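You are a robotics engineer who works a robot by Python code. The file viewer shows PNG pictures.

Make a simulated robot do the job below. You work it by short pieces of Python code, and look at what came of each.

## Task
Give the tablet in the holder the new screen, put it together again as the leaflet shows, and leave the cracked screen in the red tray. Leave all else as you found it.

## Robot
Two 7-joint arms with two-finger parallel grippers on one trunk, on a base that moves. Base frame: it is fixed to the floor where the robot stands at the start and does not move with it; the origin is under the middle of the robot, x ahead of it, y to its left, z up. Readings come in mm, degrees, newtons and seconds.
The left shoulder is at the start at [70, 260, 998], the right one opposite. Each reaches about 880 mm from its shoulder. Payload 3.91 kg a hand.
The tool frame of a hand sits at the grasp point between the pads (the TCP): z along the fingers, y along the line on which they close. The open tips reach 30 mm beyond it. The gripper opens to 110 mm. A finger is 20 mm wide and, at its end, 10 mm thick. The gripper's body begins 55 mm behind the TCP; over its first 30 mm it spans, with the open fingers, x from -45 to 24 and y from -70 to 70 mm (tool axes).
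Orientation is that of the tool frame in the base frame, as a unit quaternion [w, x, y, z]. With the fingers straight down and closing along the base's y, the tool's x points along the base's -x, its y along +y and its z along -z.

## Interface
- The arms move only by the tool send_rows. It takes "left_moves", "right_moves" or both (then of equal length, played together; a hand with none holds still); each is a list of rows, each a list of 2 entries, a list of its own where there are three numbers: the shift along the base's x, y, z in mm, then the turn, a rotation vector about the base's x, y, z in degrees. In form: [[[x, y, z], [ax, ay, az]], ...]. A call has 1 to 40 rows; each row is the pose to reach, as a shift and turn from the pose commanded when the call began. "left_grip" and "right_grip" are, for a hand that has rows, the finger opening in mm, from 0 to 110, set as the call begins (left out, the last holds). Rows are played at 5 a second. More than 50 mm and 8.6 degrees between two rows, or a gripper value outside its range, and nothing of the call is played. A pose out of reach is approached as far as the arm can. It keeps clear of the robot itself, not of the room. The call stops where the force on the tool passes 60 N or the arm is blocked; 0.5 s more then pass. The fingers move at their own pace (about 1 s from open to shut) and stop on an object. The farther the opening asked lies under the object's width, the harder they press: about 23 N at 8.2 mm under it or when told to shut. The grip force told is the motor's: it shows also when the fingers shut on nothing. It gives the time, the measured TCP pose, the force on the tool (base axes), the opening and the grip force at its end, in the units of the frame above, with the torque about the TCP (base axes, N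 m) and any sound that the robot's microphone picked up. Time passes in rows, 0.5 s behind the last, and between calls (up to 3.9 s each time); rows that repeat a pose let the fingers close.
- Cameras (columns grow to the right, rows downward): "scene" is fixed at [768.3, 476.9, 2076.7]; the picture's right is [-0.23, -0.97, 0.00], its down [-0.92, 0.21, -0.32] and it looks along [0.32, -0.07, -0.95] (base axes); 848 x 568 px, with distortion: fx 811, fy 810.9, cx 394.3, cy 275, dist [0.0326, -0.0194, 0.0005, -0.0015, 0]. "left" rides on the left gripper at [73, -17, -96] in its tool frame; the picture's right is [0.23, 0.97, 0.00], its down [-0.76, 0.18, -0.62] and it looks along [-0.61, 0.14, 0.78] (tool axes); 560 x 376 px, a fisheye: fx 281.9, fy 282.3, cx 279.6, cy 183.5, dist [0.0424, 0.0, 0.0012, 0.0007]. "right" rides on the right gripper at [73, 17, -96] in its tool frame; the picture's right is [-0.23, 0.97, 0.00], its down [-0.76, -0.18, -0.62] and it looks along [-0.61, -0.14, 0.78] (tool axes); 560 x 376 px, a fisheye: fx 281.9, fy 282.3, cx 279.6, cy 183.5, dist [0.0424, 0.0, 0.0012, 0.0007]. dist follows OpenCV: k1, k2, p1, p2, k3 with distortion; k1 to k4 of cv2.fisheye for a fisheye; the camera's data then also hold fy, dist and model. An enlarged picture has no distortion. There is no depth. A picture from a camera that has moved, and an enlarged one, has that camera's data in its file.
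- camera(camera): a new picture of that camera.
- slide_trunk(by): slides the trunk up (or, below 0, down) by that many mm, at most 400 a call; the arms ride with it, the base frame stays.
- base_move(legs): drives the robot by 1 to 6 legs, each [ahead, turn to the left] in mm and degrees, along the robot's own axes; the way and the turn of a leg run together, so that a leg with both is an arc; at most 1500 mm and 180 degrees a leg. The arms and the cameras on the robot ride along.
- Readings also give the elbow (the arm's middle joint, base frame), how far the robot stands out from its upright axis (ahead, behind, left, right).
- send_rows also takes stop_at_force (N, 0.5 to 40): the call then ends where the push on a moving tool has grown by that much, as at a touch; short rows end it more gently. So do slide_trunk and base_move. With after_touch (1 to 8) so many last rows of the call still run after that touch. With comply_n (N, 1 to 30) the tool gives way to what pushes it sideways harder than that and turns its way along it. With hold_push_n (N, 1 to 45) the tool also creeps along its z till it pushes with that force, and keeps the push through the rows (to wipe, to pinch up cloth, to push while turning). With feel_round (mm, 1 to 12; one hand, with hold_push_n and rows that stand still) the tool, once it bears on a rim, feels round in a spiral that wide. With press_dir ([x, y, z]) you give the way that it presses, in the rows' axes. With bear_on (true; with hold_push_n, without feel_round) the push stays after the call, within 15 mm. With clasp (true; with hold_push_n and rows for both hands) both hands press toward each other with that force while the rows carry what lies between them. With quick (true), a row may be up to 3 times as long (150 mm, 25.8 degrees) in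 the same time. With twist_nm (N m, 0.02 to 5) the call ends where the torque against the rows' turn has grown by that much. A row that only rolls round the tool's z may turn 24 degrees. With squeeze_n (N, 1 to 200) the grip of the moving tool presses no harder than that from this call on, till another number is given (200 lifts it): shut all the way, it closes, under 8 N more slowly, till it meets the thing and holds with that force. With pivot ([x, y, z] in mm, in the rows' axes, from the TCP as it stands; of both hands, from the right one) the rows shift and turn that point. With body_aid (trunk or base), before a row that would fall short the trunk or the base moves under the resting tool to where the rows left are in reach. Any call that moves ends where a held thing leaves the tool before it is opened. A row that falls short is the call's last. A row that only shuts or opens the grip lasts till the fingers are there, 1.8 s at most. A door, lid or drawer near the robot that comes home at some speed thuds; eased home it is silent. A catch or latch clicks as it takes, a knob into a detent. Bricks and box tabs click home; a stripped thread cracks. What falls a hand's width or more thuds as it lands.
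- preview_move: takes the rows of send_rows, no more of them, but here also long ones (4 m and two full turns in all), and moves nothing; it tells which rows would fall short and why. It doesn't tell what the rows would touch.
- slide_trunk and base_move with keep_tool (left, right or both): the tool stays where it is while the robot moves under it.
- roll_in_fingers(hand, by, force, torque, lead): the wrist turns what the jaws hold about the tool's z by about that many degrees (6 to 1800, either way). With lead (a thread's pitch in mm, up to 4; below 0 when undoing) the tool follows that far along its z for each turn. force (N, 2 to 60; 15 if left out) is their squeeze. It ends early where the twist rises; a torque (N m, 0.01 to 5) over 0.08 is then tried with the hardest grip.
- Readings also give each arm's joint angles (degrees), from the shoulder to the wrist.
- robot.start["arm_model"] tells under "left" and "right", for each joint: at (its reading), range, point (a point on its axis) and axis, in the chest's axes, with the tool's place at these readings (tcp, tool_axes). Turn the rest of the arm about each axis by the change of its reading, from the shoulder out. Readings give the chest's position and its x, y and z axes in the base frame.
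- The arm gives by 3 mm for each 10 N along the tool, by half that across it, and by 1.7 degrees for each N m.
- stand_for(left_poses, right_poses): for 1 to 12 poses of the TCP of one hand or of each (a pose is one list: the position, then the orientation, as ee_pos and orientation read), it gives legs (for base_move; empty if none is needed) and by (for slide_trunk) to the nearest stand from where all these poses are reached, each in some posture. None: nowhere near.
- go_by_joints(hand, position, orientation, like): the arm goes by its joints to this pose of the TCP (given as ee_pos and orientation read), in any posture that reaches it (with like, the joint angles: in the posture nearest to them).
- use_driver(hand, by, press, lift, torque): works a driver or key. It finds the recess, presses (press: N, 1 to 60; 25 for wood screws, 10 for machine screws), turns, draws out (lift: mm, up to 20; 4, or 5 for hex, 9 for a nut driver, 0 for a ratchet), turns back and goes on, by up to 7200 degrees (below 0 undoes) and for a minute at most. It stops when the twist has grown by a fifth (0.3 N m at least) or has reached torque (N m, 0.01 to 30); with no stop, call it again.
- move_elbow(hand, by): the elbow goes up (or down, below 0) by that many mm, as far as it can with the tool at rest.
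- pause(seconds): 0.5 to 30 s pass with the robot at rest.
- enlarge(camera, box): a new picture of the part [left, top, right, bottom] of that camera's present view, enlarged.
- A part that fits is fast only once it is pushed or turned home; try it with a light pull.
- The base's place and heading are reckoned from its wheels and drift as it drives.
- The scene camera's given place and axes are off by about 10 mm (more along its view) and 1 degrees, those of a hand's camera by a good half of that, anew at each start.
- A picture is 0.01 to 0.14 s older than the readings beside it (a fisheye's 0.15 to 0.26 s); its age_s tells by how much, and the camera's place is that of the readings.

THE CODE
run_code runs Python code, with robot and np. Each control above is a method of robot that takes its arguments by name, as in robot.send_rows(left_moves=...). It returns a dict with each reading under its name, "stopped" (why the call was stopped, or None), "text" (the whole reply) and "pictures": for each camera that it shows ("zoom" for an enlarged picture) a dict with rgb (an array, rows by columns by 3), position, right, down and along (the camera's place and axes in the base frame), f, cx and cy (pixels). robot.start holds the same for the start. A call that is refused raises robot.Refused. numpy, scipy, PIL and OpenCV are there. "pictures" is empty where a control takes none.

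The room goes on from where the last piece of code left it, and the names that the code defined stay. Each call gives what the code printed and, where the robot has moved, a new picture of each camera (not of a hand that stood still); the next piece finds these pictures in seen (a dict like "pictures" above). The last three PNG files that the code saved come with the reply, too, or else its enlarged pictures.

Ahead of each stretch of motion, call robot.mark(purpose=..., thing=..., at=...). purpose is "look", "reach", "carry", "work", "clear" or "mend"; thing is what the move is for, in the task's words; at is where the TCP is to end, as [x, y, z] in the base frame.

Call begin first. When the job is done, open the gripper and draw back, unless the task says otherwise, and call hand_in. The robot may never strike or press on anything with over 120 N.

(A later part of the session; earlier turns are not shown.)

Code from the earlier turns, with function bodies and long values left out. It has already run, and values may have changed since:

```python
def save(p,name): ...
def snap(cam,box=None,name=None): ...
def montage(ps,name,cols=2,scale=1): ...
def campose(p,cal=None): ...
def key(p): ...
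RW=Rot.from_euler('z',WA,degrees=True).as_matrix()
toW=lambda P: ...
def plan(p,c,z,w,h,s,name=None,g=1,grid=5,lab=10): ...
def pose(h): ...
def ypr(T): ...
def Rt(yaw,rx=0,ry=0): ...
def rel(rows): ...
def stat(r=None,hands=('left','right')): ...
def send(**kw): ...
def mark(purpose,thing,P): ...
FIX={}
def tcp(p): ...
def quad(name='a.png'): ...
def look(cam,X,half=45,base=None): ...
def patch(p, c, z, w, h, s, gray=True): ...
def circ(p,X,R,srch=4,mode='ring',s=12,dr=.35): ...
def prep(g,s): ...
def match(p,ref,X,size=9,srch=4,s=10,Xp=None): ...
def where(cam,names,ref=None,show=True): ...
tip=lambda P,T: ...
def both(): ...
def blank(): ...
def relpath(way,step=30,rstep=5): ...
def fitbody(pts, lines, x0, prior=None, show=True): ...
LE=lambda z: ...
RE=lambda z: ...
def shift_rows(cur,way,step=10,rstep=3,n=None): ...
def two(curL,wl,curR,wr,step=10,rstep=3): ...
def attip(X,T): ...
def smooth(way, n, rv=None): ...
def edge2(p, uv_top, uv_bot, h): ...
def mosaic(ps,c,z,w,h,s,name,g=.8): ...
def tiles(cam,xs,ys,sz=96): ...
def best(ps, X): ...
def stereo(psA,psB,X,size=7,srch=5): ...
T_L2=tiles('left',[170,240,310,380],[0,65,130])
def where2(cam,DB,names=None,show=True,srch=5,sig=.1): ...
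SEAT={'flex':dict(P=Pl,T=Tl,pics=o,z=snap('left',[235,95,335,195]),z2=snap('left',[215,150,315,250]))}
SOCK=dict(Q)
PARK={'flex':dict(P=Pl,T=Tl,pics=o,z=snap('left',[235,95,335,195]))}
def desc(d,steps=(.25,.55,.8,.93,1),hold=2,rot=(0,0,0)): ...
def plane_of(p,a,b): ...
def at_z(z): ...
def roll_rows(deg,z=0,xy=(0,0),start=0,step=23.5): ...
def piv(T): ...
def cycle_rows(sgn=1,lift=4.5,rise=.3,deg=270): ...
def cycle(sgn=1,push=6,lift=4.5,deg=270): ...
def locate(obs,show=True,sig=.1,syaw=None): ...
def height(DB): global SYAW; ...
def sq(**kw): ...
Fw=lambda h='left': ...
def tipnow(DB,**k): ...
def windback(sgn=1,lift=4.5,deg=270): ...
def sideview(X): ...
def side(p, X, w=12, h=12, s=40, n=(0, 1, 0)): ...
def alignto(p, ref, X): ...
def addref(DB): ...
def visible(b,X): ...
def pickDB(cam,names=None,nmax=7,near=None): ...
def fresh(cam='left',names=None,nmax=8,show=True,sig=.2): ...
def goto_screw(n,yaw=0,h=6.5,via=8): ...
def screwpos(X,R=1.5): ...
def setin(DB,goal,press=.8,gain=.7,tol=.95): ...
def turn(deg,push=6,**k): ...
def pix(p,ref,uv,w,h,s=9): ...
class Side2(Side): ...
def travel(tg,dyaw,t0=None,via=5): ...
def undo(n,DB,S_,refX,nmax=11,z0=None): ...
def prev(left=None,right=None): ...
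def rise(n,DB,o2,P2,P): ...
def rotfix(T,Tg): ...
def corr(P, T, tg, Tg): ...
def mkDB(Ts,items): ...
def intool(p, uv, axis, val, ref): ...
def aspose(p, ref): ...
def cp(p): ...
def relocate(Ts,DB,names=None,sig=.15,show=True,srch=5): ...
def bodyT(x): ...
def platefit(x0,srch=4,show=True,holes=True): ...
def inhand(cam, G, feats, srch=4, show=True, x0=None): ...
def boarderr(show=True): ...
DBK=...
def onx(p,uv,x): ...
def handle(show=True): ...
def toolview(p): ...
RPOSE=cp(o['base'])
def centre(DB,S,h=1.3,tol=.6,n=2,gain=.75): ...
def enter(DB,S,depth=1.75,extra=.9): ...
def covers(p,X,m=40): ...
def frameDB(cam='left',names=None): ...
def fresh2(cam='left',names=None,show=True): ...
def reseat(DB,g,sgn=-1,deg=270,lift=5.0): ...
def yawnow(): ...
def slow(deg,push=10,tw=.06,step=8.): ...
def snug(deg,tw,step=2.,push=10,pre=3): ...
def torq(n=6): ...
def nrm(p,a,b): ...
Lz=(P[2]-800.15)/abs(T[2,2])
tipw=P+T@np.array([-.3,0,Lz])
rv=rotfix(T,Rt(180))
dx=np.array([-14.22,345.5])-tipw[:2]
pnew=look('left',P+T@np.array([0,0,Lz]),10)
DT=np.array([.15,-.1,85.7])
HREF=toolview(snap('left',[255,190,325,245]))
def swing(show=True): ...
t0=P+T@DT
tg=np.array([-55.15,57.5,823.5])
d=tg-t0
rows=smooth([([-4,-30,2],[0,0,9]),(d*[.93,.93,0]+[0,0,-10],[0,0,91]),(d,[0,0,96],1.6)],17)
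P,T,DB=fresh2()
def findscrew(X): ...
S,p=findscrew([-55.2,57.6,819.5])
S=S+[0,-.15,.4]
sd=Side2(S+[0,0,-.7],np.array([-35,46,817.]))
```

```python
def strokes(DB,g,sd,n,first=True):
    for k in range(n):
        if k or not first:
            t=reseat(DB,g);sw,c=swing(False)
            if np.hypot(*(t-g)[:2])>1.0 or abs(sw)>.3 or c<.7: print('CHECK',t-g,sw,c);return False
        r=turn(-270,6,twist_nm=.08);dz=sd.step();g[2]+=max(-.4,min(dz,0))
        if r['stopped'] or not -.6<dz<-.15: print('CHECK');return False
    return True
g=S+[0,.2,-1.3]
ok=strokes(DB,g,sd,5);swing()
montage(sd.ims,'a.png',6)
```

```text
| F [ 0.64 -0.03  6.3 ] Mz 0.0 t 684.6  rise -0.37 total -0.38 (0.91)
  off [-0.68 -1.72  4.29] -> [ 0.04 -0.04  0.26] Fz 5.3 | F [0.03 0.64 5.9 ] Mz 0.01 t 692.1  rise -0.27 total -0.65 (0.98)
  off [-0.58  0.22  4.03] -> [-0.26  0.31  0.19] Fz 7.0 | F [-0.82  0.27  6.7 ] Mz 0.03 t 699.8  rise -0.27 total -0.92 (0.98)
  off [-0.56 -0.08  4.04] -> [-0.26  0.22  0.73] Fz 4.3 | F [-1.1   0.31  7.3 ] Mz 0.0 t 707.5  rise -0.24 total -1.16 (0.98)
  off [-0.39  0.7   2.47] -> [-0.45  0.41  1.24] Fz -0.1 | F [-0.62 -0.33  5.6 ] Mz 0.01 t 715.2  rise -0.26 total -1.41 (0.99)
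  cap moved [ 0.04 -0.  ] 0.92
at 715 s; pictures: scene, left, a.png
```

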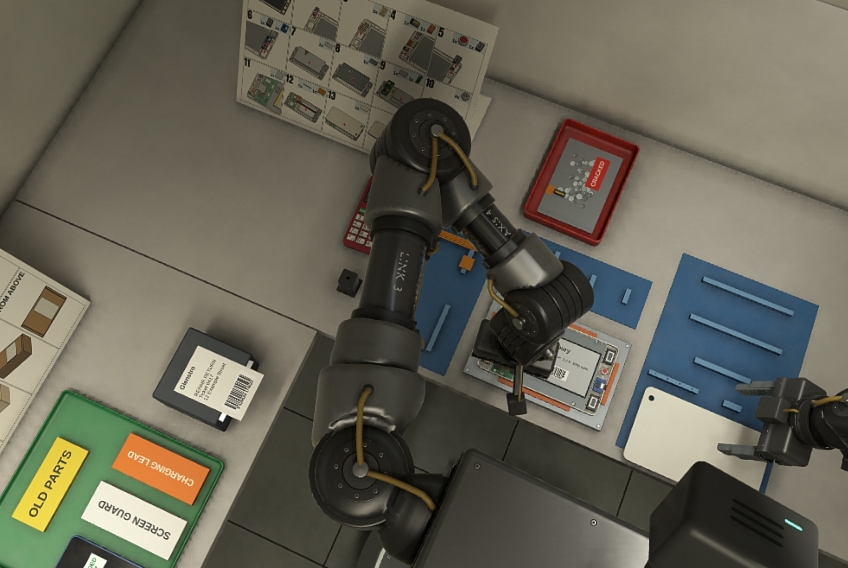

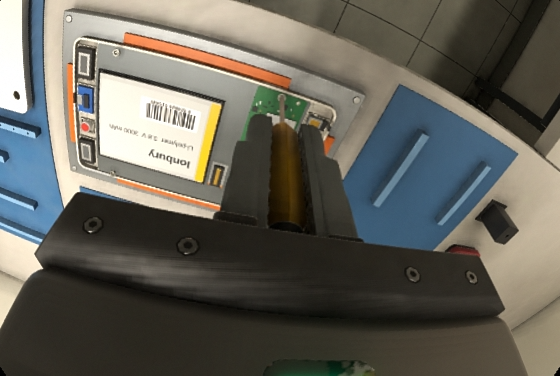

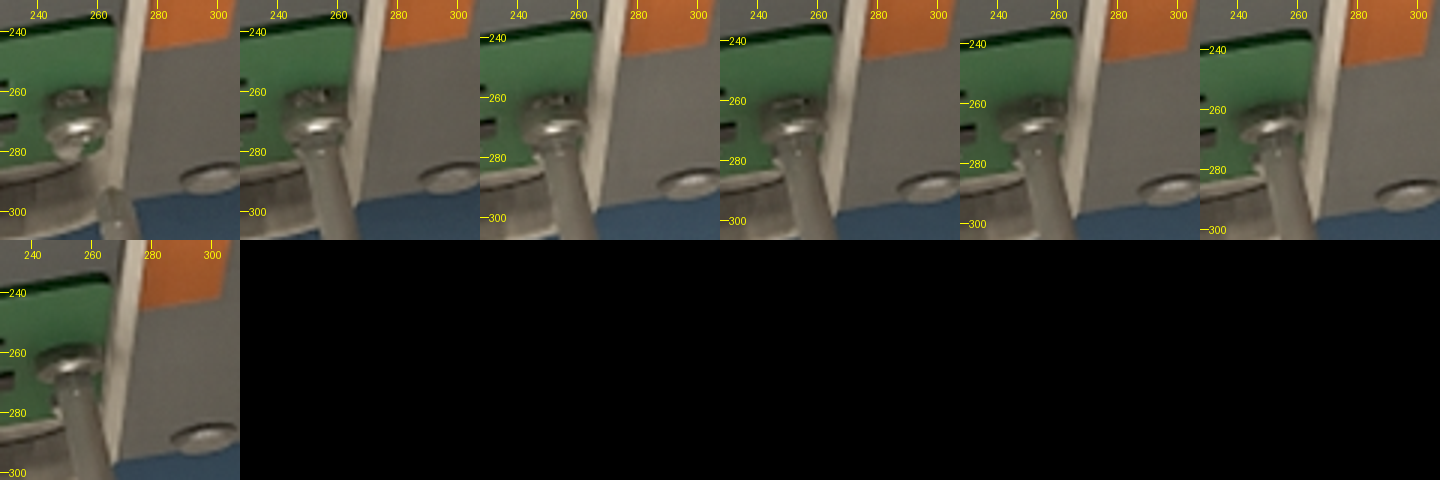

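```python
def last(DB,g,sd,deg=-262):
    t=reseat(DB,g);sw,c=swing(False)
    if np.hypot(*(t-g)[:2])>1.0 or abs(sw)>.3 or c<.7: print('CHECK',t-g,sw,c);return None
    r=slow(deg,push=9,tw=.075,step=10);sd.step();return torq(6)
m=last(DB,g,sd);swing()
montage(sd.ims[-3:],'a.png',3)
```

```text
off [0.83 0.56 2.2 ] -> [-0.54  0.43  0.51] Fz 0.9    [] stopped in row 27 (left hand): the torque grew by the amount asked; the commanded pose is now the measured one
 | slow turned 245.4 F [ 0.11 -0.66  0.2 ] M [-0.03, -0.02, 0.03] t 727.4
  rise -0.04 total -1.45 (0.98)
  Mz [0.01 0.01 0.04 0.05 0.   0.  ] mean [ 0.02 -0.01  0.02  0.23] t 730.5
  cap moved [ 0.02 -0.  ] 0.92
at 730 s; pictures: scene, left, a.png
```

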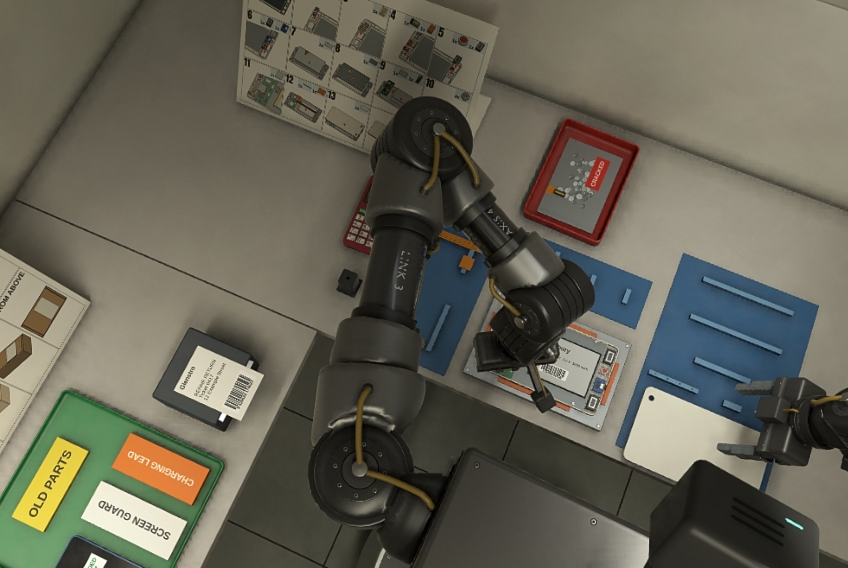

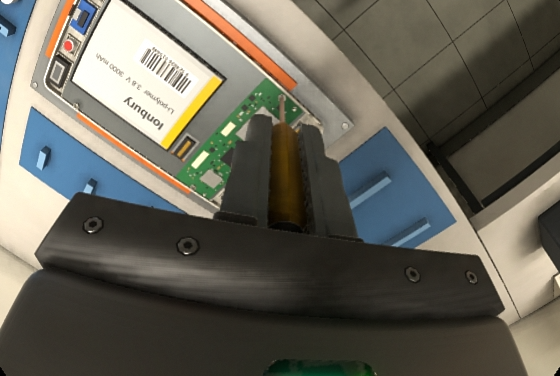

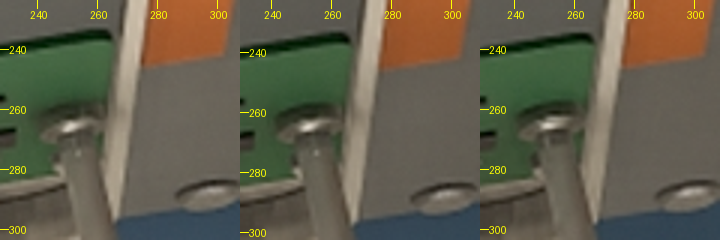

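```python
def liftout(h=7,back=4):
    f=max(0,Fw()[2])*.35
    sq(left_moves=rel([[[0,0,f*.6],[0,0,back]],[[0,0,f+1],[0,0,back]],[[0,0,f+3],[0,0,back]],[[0,0,f+h],[0,0,back]],[[0,0,f+h],[0,0,back]],[[0,0,f+h],[0,0,back]]]),pivot=piv(pose('left')[1]));swing()
mark('clear','near left screw',S+[0,0,90])
liftout()
P,T,_=fresh2();print('tip',P+T@DT,yawnow())
FIX[key(snap('right'))]=(np.eye(3),RPOSE['position']-toW(campose(snap('right'))[1]))
X=np.array([-55.3,57.8,817.8]);X2=np.array([54.1,57.8,817.8])
montage([plan(look('left',X,14),X[:2],817.8,10,10,36,None,.8,1,5),plan(best(T_L2,X),X[:2],817.8,10,10,36,None,.8,1,5),plan(look('left',X2,14),X2[:2],817.8,10,10,36,None,.8,1,5),side(look('right',X,10),X,10,10,36),side(look('right',X2,10),X2,10,10,36),side(look('right',X*[1,-1.07,1],10),X*[1,-1.07,1],10,10,36)],'a.png',3);print(cp(snap('left'))['position'])
```

```text
cap moved [0.02 0.  ] 0.91
left TCP [-53.7   57.11 906.57] ypr [34.15  0.26  0.19] tip [-53.8   57.25 876.57] corr [-0.    0.03 -0.02 -2.41 -1.13 -2.12] res [0.1  0.07]
  ncc {'spkF': 0.87, 'red': 0.71}
tip [-54.05  57.33 820.87] 34.108474323649794
[-100.11    3.35 1003.94]
at 732 s; pictures: scene, left, a.png
```

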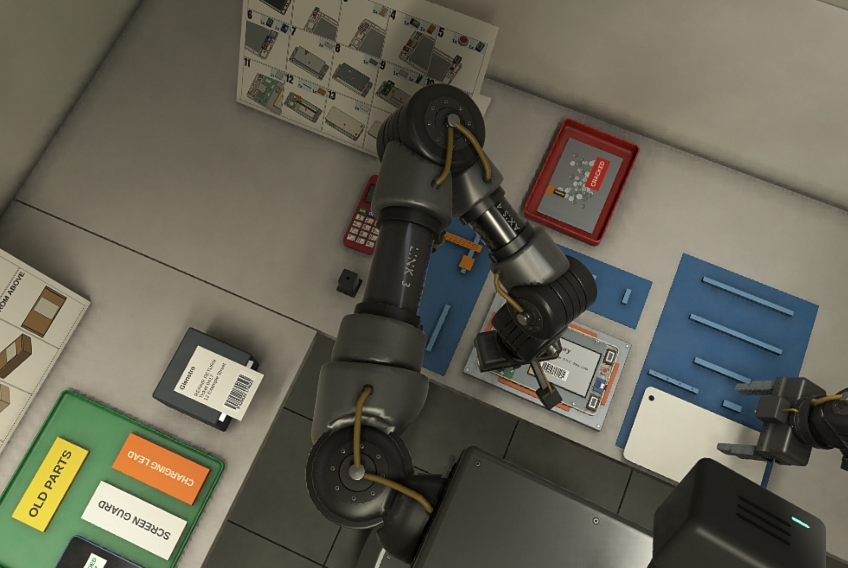

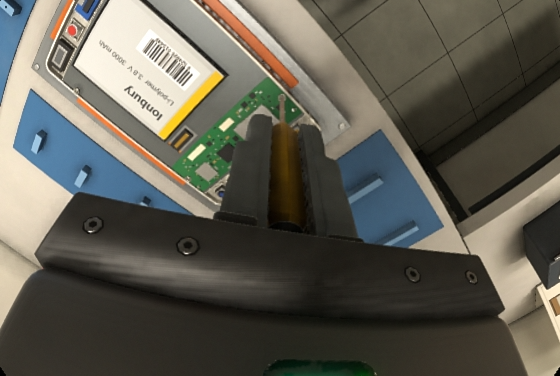

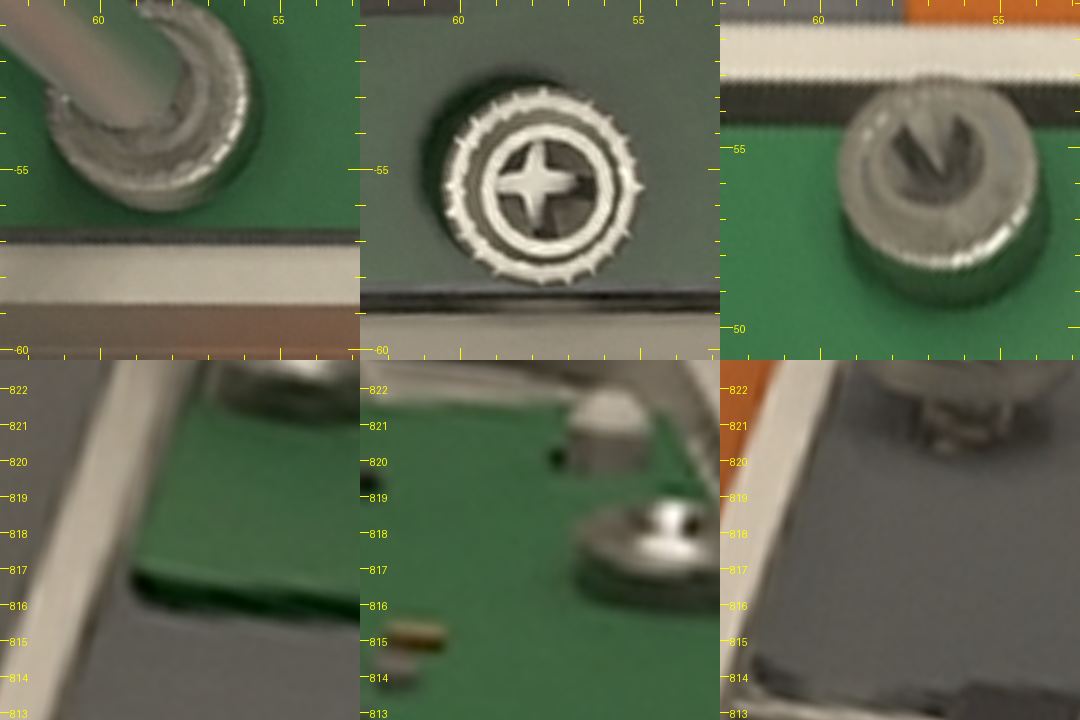

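```python
mark('mend','set the tablet down and free the bit',S+[0,0,83])
sq(left_moves=rel([[[-.3,0,-z]] for z in (1.2,2.8,4.2,5.2,5.7,6,6)]),stop_at_force=3);print(Fw())
sq(left_moves=rel([[[0,0,0],[0,0,4]],[[0,0,0],[0,0,8]],[[0,0,.3],[0,0,9]],[[0,0,1.2],[0,0,9]],[[0,0,2.5],[0,0,9]],[[0,0,3],[0,0,9]],[[0,0,3],[0,0,9]]]),pivot=piv(pose('left')[1]));swing();print(yawnow(),Fw())
FIX[key(snap('right'))]=(np.eye(3),RPOSE['position']-toW(campose(snap('right'))[1]))
montage([snap('left',[262,72,302,112]),side(look('right',X,10),X+[0,0,2],14,14,36),side(look('right',X*[1,-1.07,1],10),X*[1,-1.07,1]+[0,0,2],14,14,36)],'a.png',3)
```

```text
[-0.36 -0.52 -0.2 ]
  cap moved [ 0.01 -0.01] 0.9
43.052147214984174 [-0.72  0.47  0.  ]
at 735 s; pictures: scene, left, a.png
```

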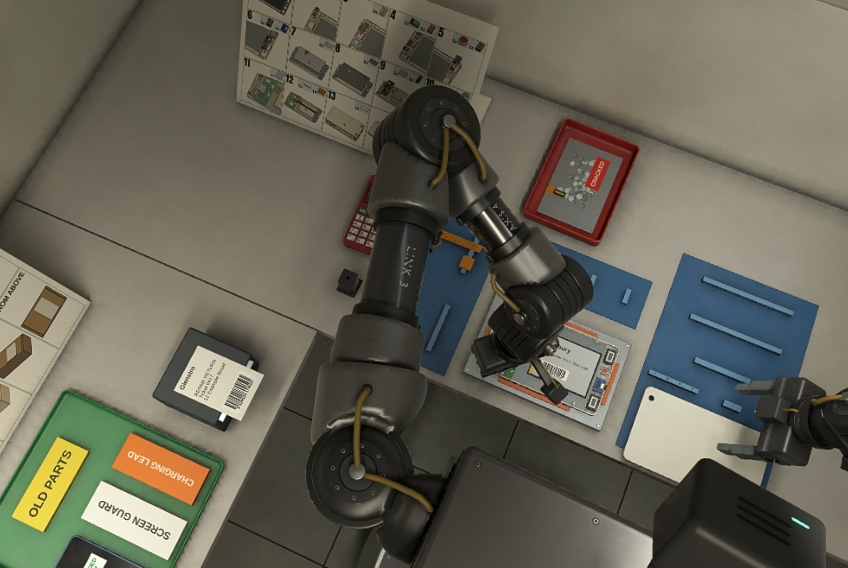

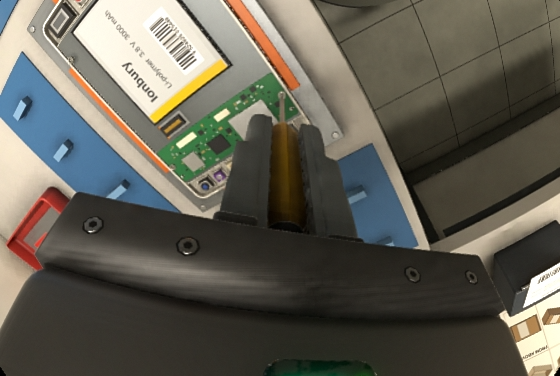

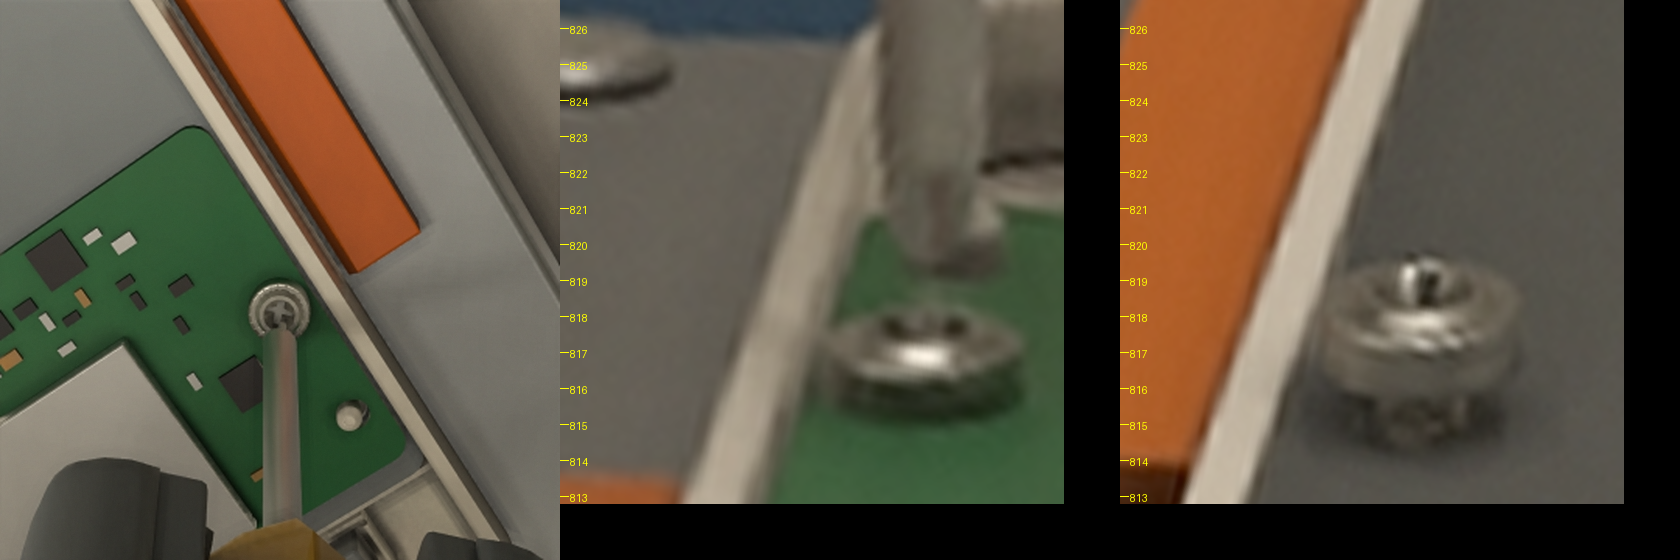

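```python
mark('reach','near right screw',[-55.2,-62,908])
r=travel([-55.2,-62.2,822.5],267-yawnow(),t0=np.array([-55.2,57.6,819.5]),via=3);swing()
P,T,DB=fresh2();print('tip',P+T@DT,yawnow())
S,p=findscrew([-55.2,-62,818.4])
def sideview(S,dz=2):
    FIX[key(snap('right'))]=(np.eye(3),RPOSE['position']-toW(campose(snap('right'))[1]));return side(look('right',S,10),S+[0,0,dz],14,14,32)
montage([plan(p,S[:2],S[2],12,12,36,None,.8,1,5),sideview(S)],'a.png')
```

```text
cap moved [-0.    0.02] 0.92
left TCP [-54.76 -63.84 909.51] ypr [-92.84   0.1   -0.3 ] tip [-54.6  -63.79 879.51] corr [-0.01  0.    0.04  0.48 -0.51  1.86] res [0.86 1.19]
  ncc {'spkF': 0.95, 'red': 0.8}
tip [-54.4  -63.54 823.81] 267.2232014519452
screw (0.6274095177650452, array([-55.31, -63.47, 818.4 ])) (0.5581626296043396, array([-55.35, -63.26, 818.4 ]))
at 739 s; pictures: scene, left, a.png
```

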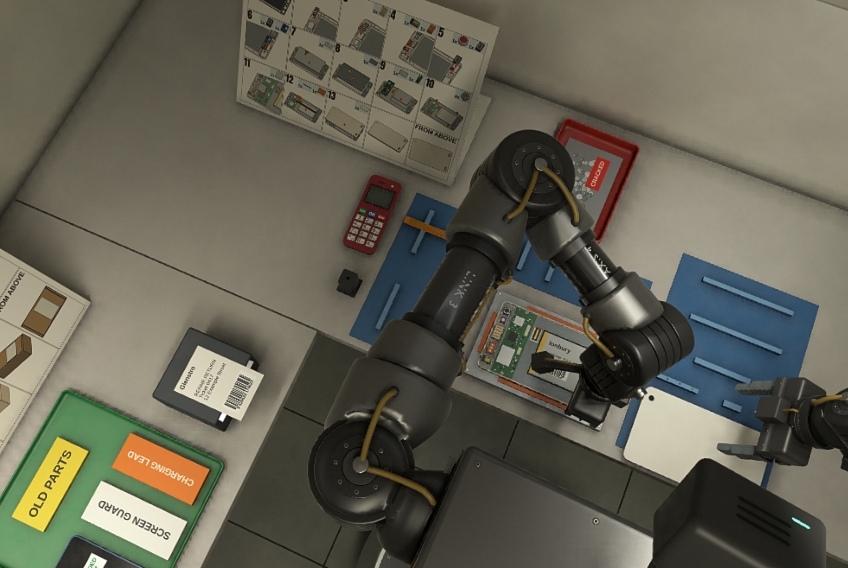

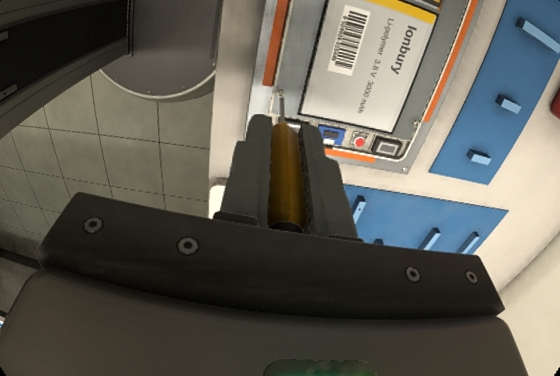

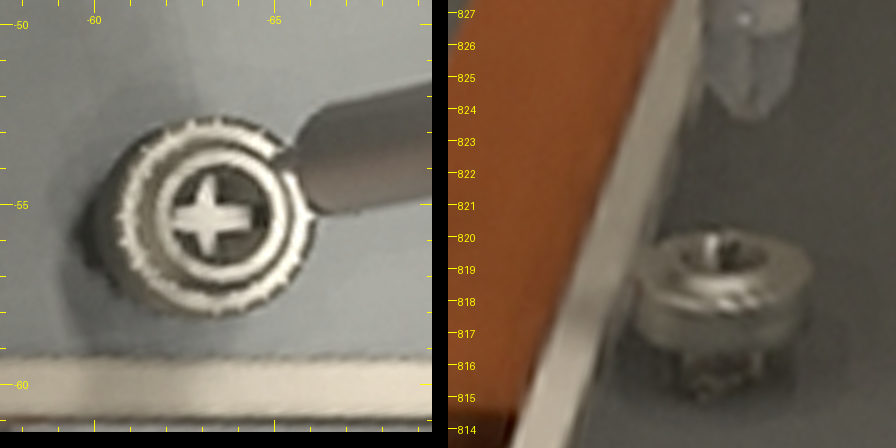

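```python
def localDB(items,cam='left'):
    b=snap(cam);return {n:(look(cam,np.array(X,float),45,b),np.array(X,float),s) for n,X,s in items if visible(b,np.array(X,float))}
DB=localDB([('t1',[22,-8,819.8],(12,22)),('t2',[6,-55,819.8],(8,20)),('bar',[-23,-15,819.8],(8,24)),('bar2',[-23,-30,819.8],(10,12)),('spkF',[40,-90.5,818],(10,16)),('sFR',[54,-63,819],7),('red',[14,-91,819.6],6)]);print(list(DB))
S=np.array([-55.3,-63.05,819.1]);S_NR=S.copy()
mark('work','drive the near right screw in',S+[0,0,84])
sd=Side2(np.array([-55.2,-62,818.2]),np.array([-40,-75,817.]))
centre(DB,S,h=1.4,tol=.75);t=enter(DB,S,depth=1.3,extra=1.0);sd.step();swing()
montage([snap('left',[262,72,302,112]),sideview(np.array([-55.2,-62,818.4]),1)],'a.png')
```

```text
['t1', 't2', 'bar', 'bar2', 'spkF', 'sFR', 'red']
  tip-screw [ 0.94 -0.48  4.58]
  tip-screw [-0.41 -0.69 -0.08]
  tip-screw [-0.29 -0.65  2.05]
  in: tip-screw [-0.    0.1  -1.41] F [-0.44 -0.58 -0.4 ]
  rise -0.02 total -0.02 (0.93)
  cap moved [-0.01  0.01] 0.92
at 742 s; pictures: scene, left, a.png
```

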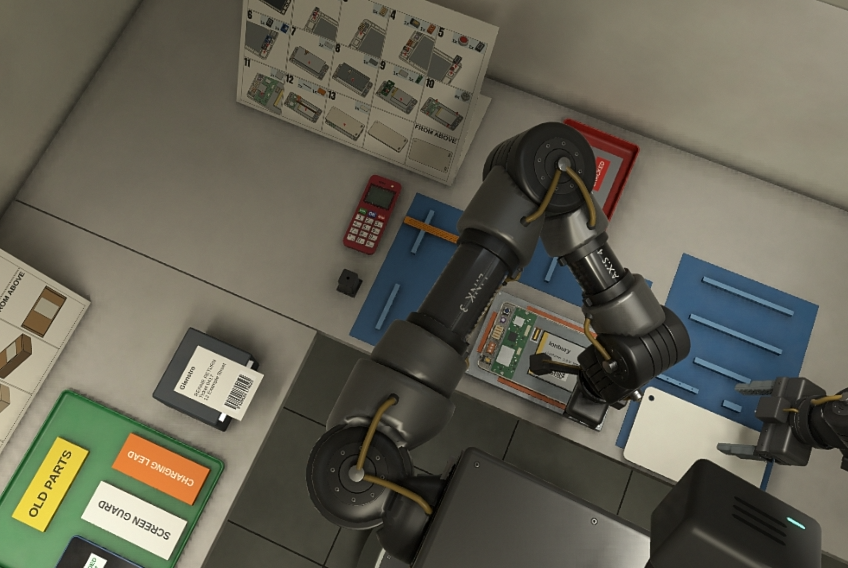

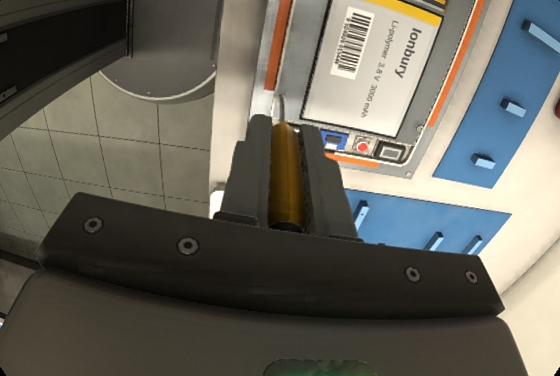

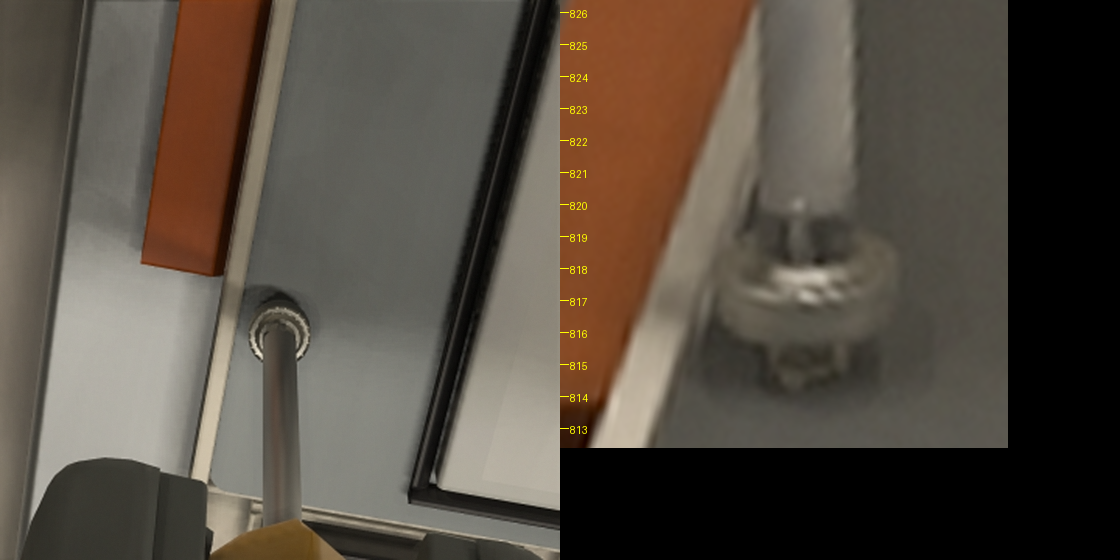

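```python
g=S+[0,.05,-1.55]
ok=strokes(DB,g,sd,5)
if ok: m=last(DB,g,sd,-262)
swing();print(yawnow())
montage(sd.ims,'a.png',4)
```

```text
| F [-1.21 -1.39  5.4 ] Mz 0.03 t 745.4  rise -0.32 total -0.35 (0.92)
  off [-0.01 -0.77  2.43] -> [-0.17 -0.54  0.92] Fz 2.4 | F [0.21 0.9  6.5 ] Mz 0.04 t 753.0  rise -0.22 total -0.56 (0.98)
  off [-0.68  1.02  2.93] -> [ 0.03  0.04 -0.09] Fz 3.8 | F [-1.54  0.23  5.5 ] Mz -0.02 t 760.9  rise -0.31 total -0.87 (0.93)
  off [-1.09 -0.83  2.81] -> [0.12 0.1  0.36] Fz 5.2 | F [-1.48 -0.35  6.3 ] Mz -0.01 t 768.5  rise -0.31 total -1.18 (0.97)
  off [ 0.49 -1.93  2.49] -> [ 0.1   0.12 -0.36] Fz 2.9 | F [-1.64 -1.83  5.9 ] Mz 0.01 t 776.2  rise -0.38 total -1.56 (0.96)
  off [ 1.07 -1.07  2.07] -> [1.19 0.38 1.46] Fz 3.6 -> [-0.56  0.28  0.85] Fz 2.3 | slow turned 262.4 F [ 0.55 -1.58  8.9 ] M [-0.1, 0.02, 0.02] t 787.9
  rise -0.24 total -1.81 (0.97)
  Mz [ 0.01  0.   -0.02  0.    0.    0.01] mean [-0.07  0.03  0.    9.25] t 791.0
  cap moved [-0.05  0.  ] 0.89
5.075787309347904
at 791 s; pictures: scene, left, a.png
```

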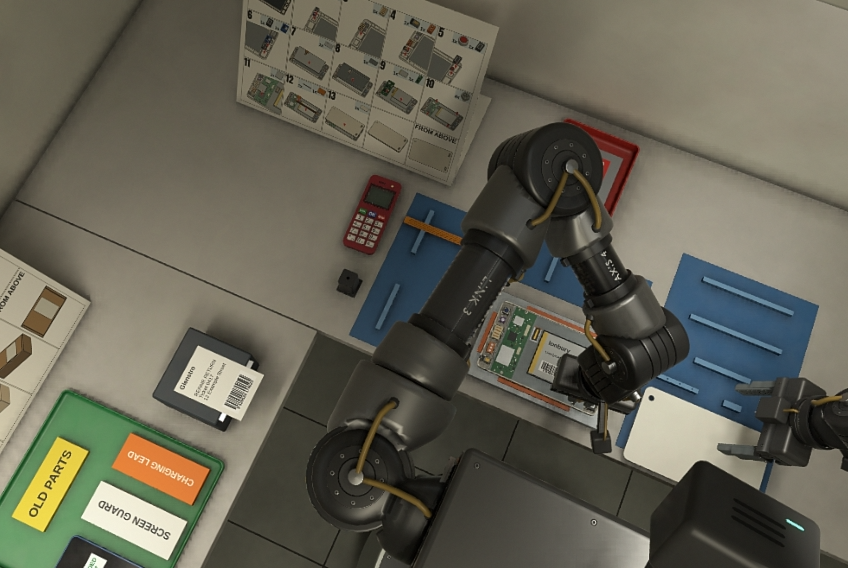

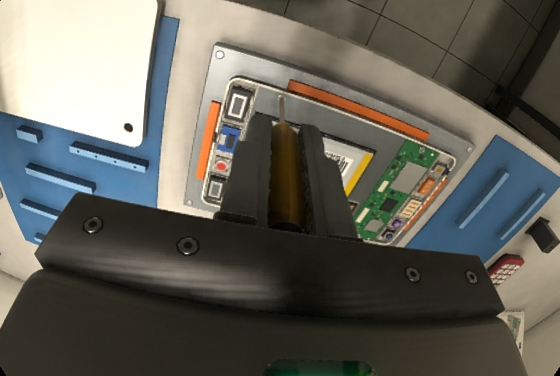

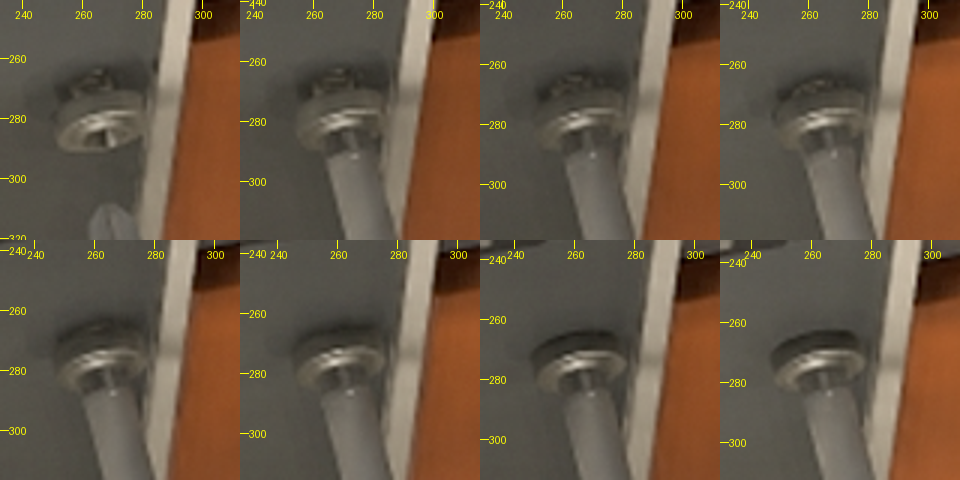

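```python
import inspect
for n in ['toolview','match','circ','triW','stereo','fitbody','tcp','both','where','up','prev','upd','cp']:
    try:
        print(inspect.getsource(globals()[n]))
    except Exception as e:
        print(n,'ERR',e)
print(SEAT);print(PARK);print(SOCK);print(S,g)
stat()
```

```text
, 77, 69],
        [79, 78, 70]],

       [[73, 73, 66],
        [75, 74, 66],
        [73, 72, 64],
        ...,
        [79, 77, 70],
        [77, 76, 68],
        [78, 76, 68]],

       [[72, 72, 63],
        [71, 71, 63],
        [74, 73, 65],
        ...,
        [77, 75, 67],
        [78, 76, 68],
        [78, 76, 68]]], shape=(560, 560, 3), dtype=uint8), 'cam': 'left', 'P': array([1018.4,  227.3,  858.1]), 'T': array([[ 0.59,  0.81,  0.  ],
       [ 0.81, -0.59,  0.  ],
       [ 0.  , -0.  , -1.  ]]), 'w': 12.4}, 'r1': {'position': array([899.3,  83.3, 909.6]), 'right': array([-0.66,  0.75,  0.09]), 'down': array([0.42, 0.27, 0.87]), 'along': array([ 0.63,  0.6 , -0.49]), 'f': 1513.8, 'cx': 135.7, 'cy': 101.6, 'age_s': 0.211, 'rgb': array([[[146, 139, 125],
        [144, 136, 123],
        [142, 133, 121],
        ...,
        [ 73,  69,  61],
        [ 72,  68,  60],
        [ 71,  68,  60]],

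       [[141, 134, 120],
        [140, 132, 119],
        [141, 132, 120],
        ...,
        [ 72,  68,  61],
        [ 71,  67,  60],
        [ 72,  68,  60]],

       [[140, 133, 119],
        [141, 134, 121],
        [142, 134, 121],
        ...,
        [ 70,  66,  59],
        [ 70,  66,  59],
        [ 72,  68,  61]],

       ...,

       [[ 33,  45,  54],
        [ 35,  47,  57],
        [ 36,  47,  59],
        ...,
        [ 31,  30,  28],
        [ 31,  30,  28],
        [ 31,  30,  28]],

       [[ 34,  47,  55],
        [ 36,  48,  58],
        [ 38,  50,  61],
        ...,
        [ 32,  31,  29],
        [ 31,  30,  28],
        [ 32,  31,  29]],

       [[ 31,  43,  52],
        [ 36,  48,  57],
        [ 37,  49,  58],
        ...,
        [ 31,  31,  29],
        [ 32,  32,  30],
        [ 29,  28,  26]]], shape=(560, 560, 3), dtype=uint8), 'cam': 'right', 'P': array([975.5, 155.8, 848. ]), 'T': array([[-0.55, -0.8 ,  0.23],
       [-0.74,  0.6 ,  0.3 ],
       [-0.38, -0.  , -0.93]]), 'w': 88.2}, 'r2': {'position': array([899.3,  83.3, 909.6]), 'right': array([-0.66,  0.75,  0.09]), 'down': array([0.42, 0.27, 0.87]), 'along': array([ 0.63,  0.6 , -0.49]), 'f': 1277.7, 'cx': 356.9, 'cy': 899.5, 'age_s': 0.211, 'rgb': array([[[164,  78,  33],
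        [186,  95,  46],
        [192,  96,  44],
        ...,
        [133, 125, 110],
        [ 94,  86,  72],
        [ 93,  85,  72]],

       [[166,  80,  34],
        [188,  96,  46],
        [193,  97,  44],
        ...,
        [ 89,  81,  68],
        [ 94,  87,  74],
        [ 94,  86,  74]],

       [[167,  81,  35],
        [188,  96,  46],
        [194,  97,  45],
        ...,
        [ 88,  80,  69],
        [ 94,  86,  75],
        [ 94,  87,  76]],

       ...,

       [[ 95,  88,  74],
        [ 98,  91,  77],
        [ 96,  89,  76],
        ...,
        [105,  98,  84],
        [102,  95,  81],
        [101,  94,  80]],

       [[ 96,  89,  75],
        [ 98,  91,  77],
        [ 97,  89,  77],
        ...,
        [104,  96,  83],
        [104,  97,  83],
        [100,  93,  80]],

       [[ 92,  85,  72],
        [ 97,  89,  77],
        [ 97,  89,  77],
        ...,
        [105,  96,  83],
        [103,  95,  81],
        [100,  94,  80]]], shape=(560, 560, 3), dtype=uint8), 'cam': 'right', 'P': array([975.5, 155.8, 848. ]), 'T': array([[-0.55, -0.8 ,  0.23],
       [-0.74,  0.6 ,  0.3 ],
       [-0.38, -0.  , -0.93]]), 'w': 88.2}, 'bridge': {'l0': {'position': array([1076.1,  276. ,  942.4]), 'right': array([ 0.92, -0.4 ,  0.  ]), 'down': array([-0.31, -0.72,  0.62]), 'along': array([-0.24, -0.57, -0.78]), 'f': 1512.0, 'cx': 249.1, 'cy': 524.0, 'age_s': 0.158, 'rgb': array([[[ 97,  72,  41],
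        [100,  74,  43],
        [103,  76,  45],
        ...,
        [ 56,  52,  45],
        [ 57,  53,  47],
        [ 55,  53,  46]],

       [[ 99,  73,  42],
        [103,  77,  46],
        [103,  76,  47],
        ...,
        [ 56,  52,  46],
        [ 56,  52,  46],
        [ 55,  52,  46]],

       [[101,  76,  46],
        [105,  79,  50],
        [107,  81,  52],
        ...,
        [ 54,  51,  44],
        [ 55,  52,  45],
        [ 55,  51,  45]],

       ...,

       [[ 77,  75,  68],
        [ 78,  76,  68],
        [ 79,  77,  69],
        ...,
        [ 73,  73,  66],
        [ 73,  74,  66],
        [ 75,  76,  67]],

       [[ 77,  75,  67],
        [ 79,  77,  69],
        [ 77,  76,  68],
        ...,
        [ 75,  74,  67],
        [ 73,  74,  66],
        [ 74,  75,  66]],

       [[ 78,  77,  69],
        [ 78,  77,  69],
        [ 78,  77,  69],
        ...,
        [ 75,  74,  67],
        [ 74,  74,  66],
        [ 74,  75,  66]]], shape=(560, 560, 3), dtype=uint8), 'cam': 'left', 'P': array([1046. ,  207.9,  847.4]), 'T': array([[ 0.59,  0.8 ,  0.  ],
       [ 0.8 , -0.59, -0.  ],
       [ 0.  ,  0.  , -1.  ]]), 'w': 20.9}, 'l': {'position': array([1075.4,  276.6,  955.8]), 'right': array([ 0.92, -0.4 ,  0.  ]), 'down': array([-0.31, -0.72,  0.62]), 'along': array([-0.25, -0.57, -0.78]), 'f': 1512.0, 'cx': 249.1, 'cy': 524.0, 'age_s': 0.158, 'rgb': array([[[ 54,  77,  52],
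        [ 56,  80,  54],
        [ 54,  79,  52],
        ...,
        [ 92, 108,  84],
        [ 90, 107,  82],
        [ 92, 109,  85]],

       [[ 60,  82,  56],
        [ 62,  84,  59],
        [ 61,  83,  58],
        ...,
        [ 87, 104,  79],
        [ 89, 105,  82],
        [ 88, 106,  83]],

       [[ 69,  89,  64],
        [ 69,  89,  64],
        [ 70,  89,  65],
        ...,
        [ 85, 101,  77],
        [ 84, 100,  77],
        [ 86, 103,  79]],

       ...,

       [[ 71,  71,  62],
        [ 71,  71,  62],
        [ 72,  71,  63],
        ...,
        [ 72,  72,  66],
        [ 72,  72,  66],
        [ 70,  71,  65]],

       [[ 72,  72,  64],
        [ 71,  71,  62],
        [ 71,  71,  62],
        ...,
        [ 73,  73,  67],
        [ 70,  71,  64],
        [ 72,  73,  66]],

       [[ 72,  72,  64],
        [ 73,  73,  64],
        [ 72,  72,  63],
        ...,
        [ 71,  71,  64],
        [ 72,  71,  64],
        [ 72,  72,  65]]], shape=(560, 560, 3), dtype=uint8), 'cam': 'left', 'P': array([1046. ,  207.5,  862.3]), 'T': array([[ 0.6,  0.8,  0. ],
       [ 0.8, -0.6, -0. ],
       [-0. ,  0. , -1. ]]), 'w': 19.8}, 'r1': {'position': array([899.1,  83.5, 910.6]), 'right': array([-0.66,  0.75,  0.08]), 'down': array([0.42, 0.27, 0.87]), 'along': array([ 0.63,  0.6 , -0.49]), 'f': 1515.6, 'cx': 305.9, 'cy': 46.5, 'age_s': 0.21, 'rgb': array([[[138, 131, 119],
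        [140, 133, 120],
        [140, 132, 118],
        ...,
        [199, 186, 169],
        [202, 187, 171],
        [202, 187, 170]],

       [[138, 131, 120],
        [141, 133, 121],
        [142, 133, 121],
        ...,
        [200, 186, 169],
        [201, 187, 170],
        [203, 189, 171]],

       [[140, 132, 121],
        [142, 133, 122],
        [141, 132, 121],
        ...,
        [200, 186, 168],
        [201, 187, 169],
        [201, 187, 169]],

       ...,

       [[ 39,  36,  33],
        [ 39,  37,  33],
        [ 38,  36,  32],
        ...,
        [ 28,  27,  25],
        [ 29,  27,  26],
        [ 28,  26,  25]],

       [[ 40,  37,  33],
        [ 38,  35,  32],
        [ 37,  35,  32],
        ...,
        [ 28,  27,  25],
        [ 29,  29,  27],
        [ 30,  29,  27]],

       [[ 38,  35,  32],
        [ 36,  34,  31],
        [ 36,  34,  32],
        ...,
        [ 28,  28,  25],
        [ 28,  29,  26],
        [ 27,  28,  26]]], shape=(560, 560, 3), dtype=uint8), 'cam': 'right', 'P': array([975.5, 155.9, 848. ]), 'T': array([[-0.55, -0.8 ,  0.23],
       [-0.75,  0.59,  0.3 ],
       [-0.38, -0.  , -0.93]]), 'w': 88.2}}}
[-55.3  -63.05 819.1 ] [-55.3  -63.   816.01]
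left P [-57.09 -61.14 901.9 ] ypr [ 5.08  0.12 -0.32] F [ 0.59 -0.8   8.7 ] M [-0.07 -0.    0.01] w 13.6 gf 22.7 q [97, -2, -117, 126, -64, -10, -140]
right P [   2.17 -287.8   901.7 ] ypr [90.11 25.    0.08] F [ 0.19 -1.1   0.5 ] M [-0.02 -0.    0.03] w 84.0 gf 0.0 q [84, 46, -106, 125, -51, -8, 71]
at 791 s; pictures: none, as the robot has not moved
```

```python
def desc(d,ind=0):
    if isinstance(d,dict) and 'rgb' in d:
        s='<pic %s'%d.get('cam')
        try:
            P,T=tcp(d);s+=' tip %s ypr %s w %s'%(tip(P,T),ypr(T),d.get('w'))
        except Exception as e: pass
        return s+'>'
    if isinstance(d,dict): return '{'+', '.join('%s: %s'%(k,desc(v)) for k,v in d.items())+'}'
    if isinstance(d,(list,tuple)): return '['+', '.join(desc(v) for v in d[:6])+(' ...%d'%len(d) if len(d)>6 else '')+']'
    return str(d)
print('SEAT',desc(SEAT)[:3000]);print('PARK',desc(PARK)[:3000]);print('SOCK',desc(SOCK)[:2000])
```

```text
SEAT {flex: {P: [-10.73  33.12 847.6 ], T: [[-0.    1.    0.  ]
 [ 1.    0.    0.01]
 [ 0.01  0.   -1.  ]], pics: {dots: <pic left tip [-10.67  33.29 817.6 ] ypr [-89.8    0.32  -0.12] w 12.4>, sim: <pic left tip [-10.67  33.29 817.6 ] ypr [-89.8    0.32  -0.12] w 12.4>, purple: <pic left tip [-10.67  33.29 817.6 ] ypr [-89.8    0.32  -0.12] w 12.4>, cam: <pic left tip [-10.67  33.29 817.6 ] ypr [-89.8    0.32  -0.12] w 12.4>, bFL: <pic left tip [-10.67  33.29 817.6 ] ypr [-89.8    0.32  -0.12] w 12.4>, fNL: <pic left tip [-10.67  33.29 817.6 ] ypr [-89.8    0.32  -0.12] w 12.4>, fFL: <pic left tip [-10.67  33.29 817.6 ] ypr [-89.8    0.32  -0.12] w 12.4>, base: <pic left tip [-10.67  33.29 817.6 ] ypr [-89.8    0.32  -0.12] w 12.4>}, z: <pic left tip [-10.67  33.29 817.6 ] ypr [-89.8    0.32  -0.12] w 12.4>, z2: <pic left tip [-10.67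  33.29 817.6 ] ypr [-89.8    0.32  -0.12] w 12.4>}, bridge: {P: [ 25.75  33.42 847.1 ], T: [[ 0.  1.  0.]
 [ 1. -0.  0.]
 [ 0.  0. -1.]], pics: {dots: <pic left tip [ 25.89  33.44 817.1 ] ypr [-90.14   0.05  -0.27] w 20.9>, sim: <pic left tip [ 25.89  33.44 817.1 ] ypr [-90.14   0.05  -0.27] w 20.9>, purple: <pic left tip [ 25.89  33.44 817.1 ] ypr [-90.14   0.05  -0.27] w 20.9>, cam: <pic left tip [ 25.89  33.44 817.1 ] ypr [-90.14   0.05  -0.27] w 20.9>, bFL: <pic left tip [ 25.89  33.44 817.1 ] ypr [-90.14   0.05  -0.27] w 20.9>, fNL: <pic left tip [ 25.89  33.44 817.1 ] ypr [-90.14   0.05  -0.27] w 20.9>, fFL: <pic left tip [ 25.89  33.44 817.1 ] ypr [-90.14   0.05  -0.27] w 20.9>, base: <pic left tip [ 25.89  33.44 817.1 ] ypr [-90.14   0.05  -0.27] w 20.9>}, z: <pic left tip [ 25.89  33.44 817.1 ] ypr [-90.14   0.05  -0.27] w 20.9>}, driver: {P: [-13.97 344.76 884.85], T: [[ 1.  0. -0.]
 [ 0. -1.  0.]
 [-0. -0. -1.]], pics: {FL: <pic left tip [-14.03 344.76 854.85] ypr [-179.77    0.      0.12] w 13.3>, FR: <pic left tip [-14.03 344.76 854.85] ypr [-179.77    0.      0.12] w 13.3>, con: <pic left tip [-14.03 344.76 854.85] ypr [-179.77    0.      0.12] w 13.3>, label: <pic left tip [-14.03 344.76 854.85] ypr [-179.77    0.      0.12] w 13.3>, base: <pic left tip [-14.03 344.76 854.85] ypr [-179.77    0.      0.12] w 13.3>}, z: <pic left tip [-14.03 344.76 854.85] ypr [-179.77    0.      0.12] w 13.3>}, board: {tiles: [<pic left tip [  8.57  63.77 832.51] ypr [179.97   0.11   0.15] w 24.2>, <pic left tip [  8.57  63.77 832.51] ypr [179.97   0.11   0.15] w 24.2>, <pic left tip [  8.57  63.77 832.51] ypr [179.97   0.11   0.15] w 24.2>, <pic left tip [  8.57  63.77 832.51] ypr [179.97   0.11   0.15] w 24.2>, <pic left tip [  8.57  63.77 832.51] ypr [179.97   0.11   0.15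] w 24.2>, <pic left tip [  8.57  63.77 832.51] ypr [179.97   0.11   0.15] w 24.2> ...12], base: <pic left tip [  8.57  63.77 832.51] ypr [179.97   0.11   0.15] w 24.2>, rt: [<pic right tip [ -0.3  -42.02 829.17] ypr [90.17 21.97 -0.34] w 88.2>, <pic right tip [ -0.3  -42.02 829.17] ypr [90.17 21.97 -0.34] w 88.2>, <pic right tip [ -0.3  -42.02 829.17] y
PARK {flex: {P: [128.78 290.48 840.66], T: [[-0.    1.    0.01]
 [ 1.    0.    0.  ]
 [ 0.    0.01 -1.  ]], pics: {railI: <pic left tip [128.97 290.5  810.66] ypr [-89.8    0.04  -0.37] w 12.4>, matc: <pic left tip [128.97 290.5  810.66] ypr [-89.8    0.04  -0.37] w 12.4>, base: <pic left tip [128.97 290.5  810.66] ypr [-89.8    0.04  -0.37] w 12.4>}, z: <pic left tip [128.97 290.5  810.66] ypr [-89.8    0.04  -0.37] w 12.4>}, bridge: {P: [ 92.14 179.33 841.34], T: [[ 1.  0. -0.]
 [ 0. -1.  0.]
 [-0. -0. -1.]], pics: {bFL: <pic left tip [ 92.04 179.33 811.34] ypr [-179.75    0.      0.2 ] w 19.8>, mNL: <pic left tip [ 92.04 179.33 811.34] ypr [-179.75    0.      0.2 ] w 19.8>, railI: <pic left tip [ 92.04 179.33 811.34] ypr [-179.75    0.      0.2 ] w 19.8>, base: <pic left tip [ 92.04 179.33 811.34] ypr [-179.75    0.      0.2 ] w 19.8>}, z: <pic left tip [ 92.04 179.33 811.34] ypr [-179.75    0.      0.2 ] w 19.8>, after: <pic left tip [ 92.49 180.08 833.41] ypr [-179.82   -0.07    0.07] w 31.9>}, board: {P: [144.62  80.66 843.83], T: [[ 0.  1. -0.]
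 [ 1. -0. -0.]
 [-0. -0. -1.]], tiles: [<pic left tip [144.57  80.58 813.83] ypr [-90.23  -0.15   0.1 ] w 17.2>, <pic left tip [144.57  80.58 813.83] ypr [-90.23  -0.15   0.1 ] w 17.2>, <pic left tip [144.57  80.58 813.83] ypr [-90.23  -0.15   0.1 ] w 17.2>, <pic left tip [144.57  80.58 813.83] ypr [-90.23  -0.15   0.1 ] w 17.2>, <pic left tip [144.57  80.58 813.83] ypr [-90.23  -0.15   0.1 ] w 17.2>, <pic left tip [144.57  80.58 813.83] ypr [-90.23  -0.15   0.1 ] w 17.2> ...18], base: <pic left tip [144.57  80.58 813.83] ypr [-90.23  -0.15   0.1 ] w 17.2>}, battery: {P: [151.7  -52.21 842.93], T: [[ 0. -1.  0.]
 [-1. -0.  0.]
 [-0. -0. -1.]], tiles: [<pic right tip [151.78 -52.19 812.93] ypr [90.06  0.04 -0.15] w 84.2>, <pic right tip [151.78 -52.19 812.93] ypr [90.06  0.04 -0.15] w 84.2>, <pic right tip [151.78 -52.19 812.93] ypr [90.06  0.04 -0.15] w 84.2>, <pic right tip [151.78 -52.19 812.93] ypr [90.06  0.04 -0.15] w 84.2>, <pic right tip [151.78 -52.19 812.93] ypr [90.06  0.04 -0.15] w 84.2>, <pic right tip [151.78 -52.19 812.93] ypr [90.06  0.04 -0.15] w 84.2> ...15], base: <pic right tip [151.78 -52.19 812.93] ypr [90.06  0.04 -0.15] w 84.2>}, plate: {tiles: [<pic right tip [ 192.66 -262.87  815.42] ypr [90.09  3.62  0.14] w 84.0>, <pic right tip [ 192.66 -262.87  815.42] ypr [90.09  3.62  0.14] w 84.0>, <pic right tip [ 192.66 -262.87  815.42] ypr [90.09  3.62  0.14] w 84.0>, <pic right tip [ 192.66 -262.87  815.42] ypr [90.09  3.62  0.14] w 84.0>, <pic right tip [ 192.66 -262.87  815.42] ypr [90.09  3.62  0.14] w 84.0>, <pic right tip [ 192.66 -262.87  815.42] ypr [90.09  3.62  0.14] w 84.0> ...12], base: <pic right tip [ 192.66 -262.87  815.42] ypr [90.09  3.62  0.14] w 84.0>}}
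SOCK {l: <pic left tip [-10.13  32.67 828.13] ypr [-89.75  -0.03  -0.11] w 12.4>, r1: <pic right tip [ -1.93 -37.68 820.99] ypr [89.8  22.42 -0.14] w 88.2>, r2: <pic right tip [ -1.93 -37.68 820.99] ypr [89.8  22.42 -0.14] w 88.2>, bridge: {l0: <pic left tip [ 25.89  33.44 817.1 ] ypr [-90.14   0.05  -0.27] w 20.9>, l: <pic left tip [ 24.63  33.78 829.89] ypr [-90.18  -0.05  -0.12] w 19.8>, r1: <pic right tip [ -2.12 -37.75 821.86] ypr [89.87 22.34 -0.23] w 88.2>}}
at 791 s; pictures: none, as the robot has not moved
```

```python
mark('work','near-right screw',[-55.3,-63.05,901.7])
t=reseat(DB,g,lift=6.7);print();sw,c=swing()
print(t-g,Fw());stat(hands=('left',))
montage([sideview(S,-1)],'a.png',1)
```

```text
off [0.84 0.89 3.01] -> [0.15 0.35 0.7 ] Fz -0.4
  cap moved [-0.07  0.  ] 0.91
[0.15 0.35 0.7 ] [-0.98 -0.35 -0.4 ]
left P [-55.66 -60.22 902.8 ] ypr [-84.78   0.     0.  ] F [-0.98 -0.35 -0.4 ] M [-0.05  0.07  0.03] w 13.6 gf 23.2 q [93, 0, -114, 124, -68, -11, 129]
at 795 s; pictures: scene, left, a.png
```

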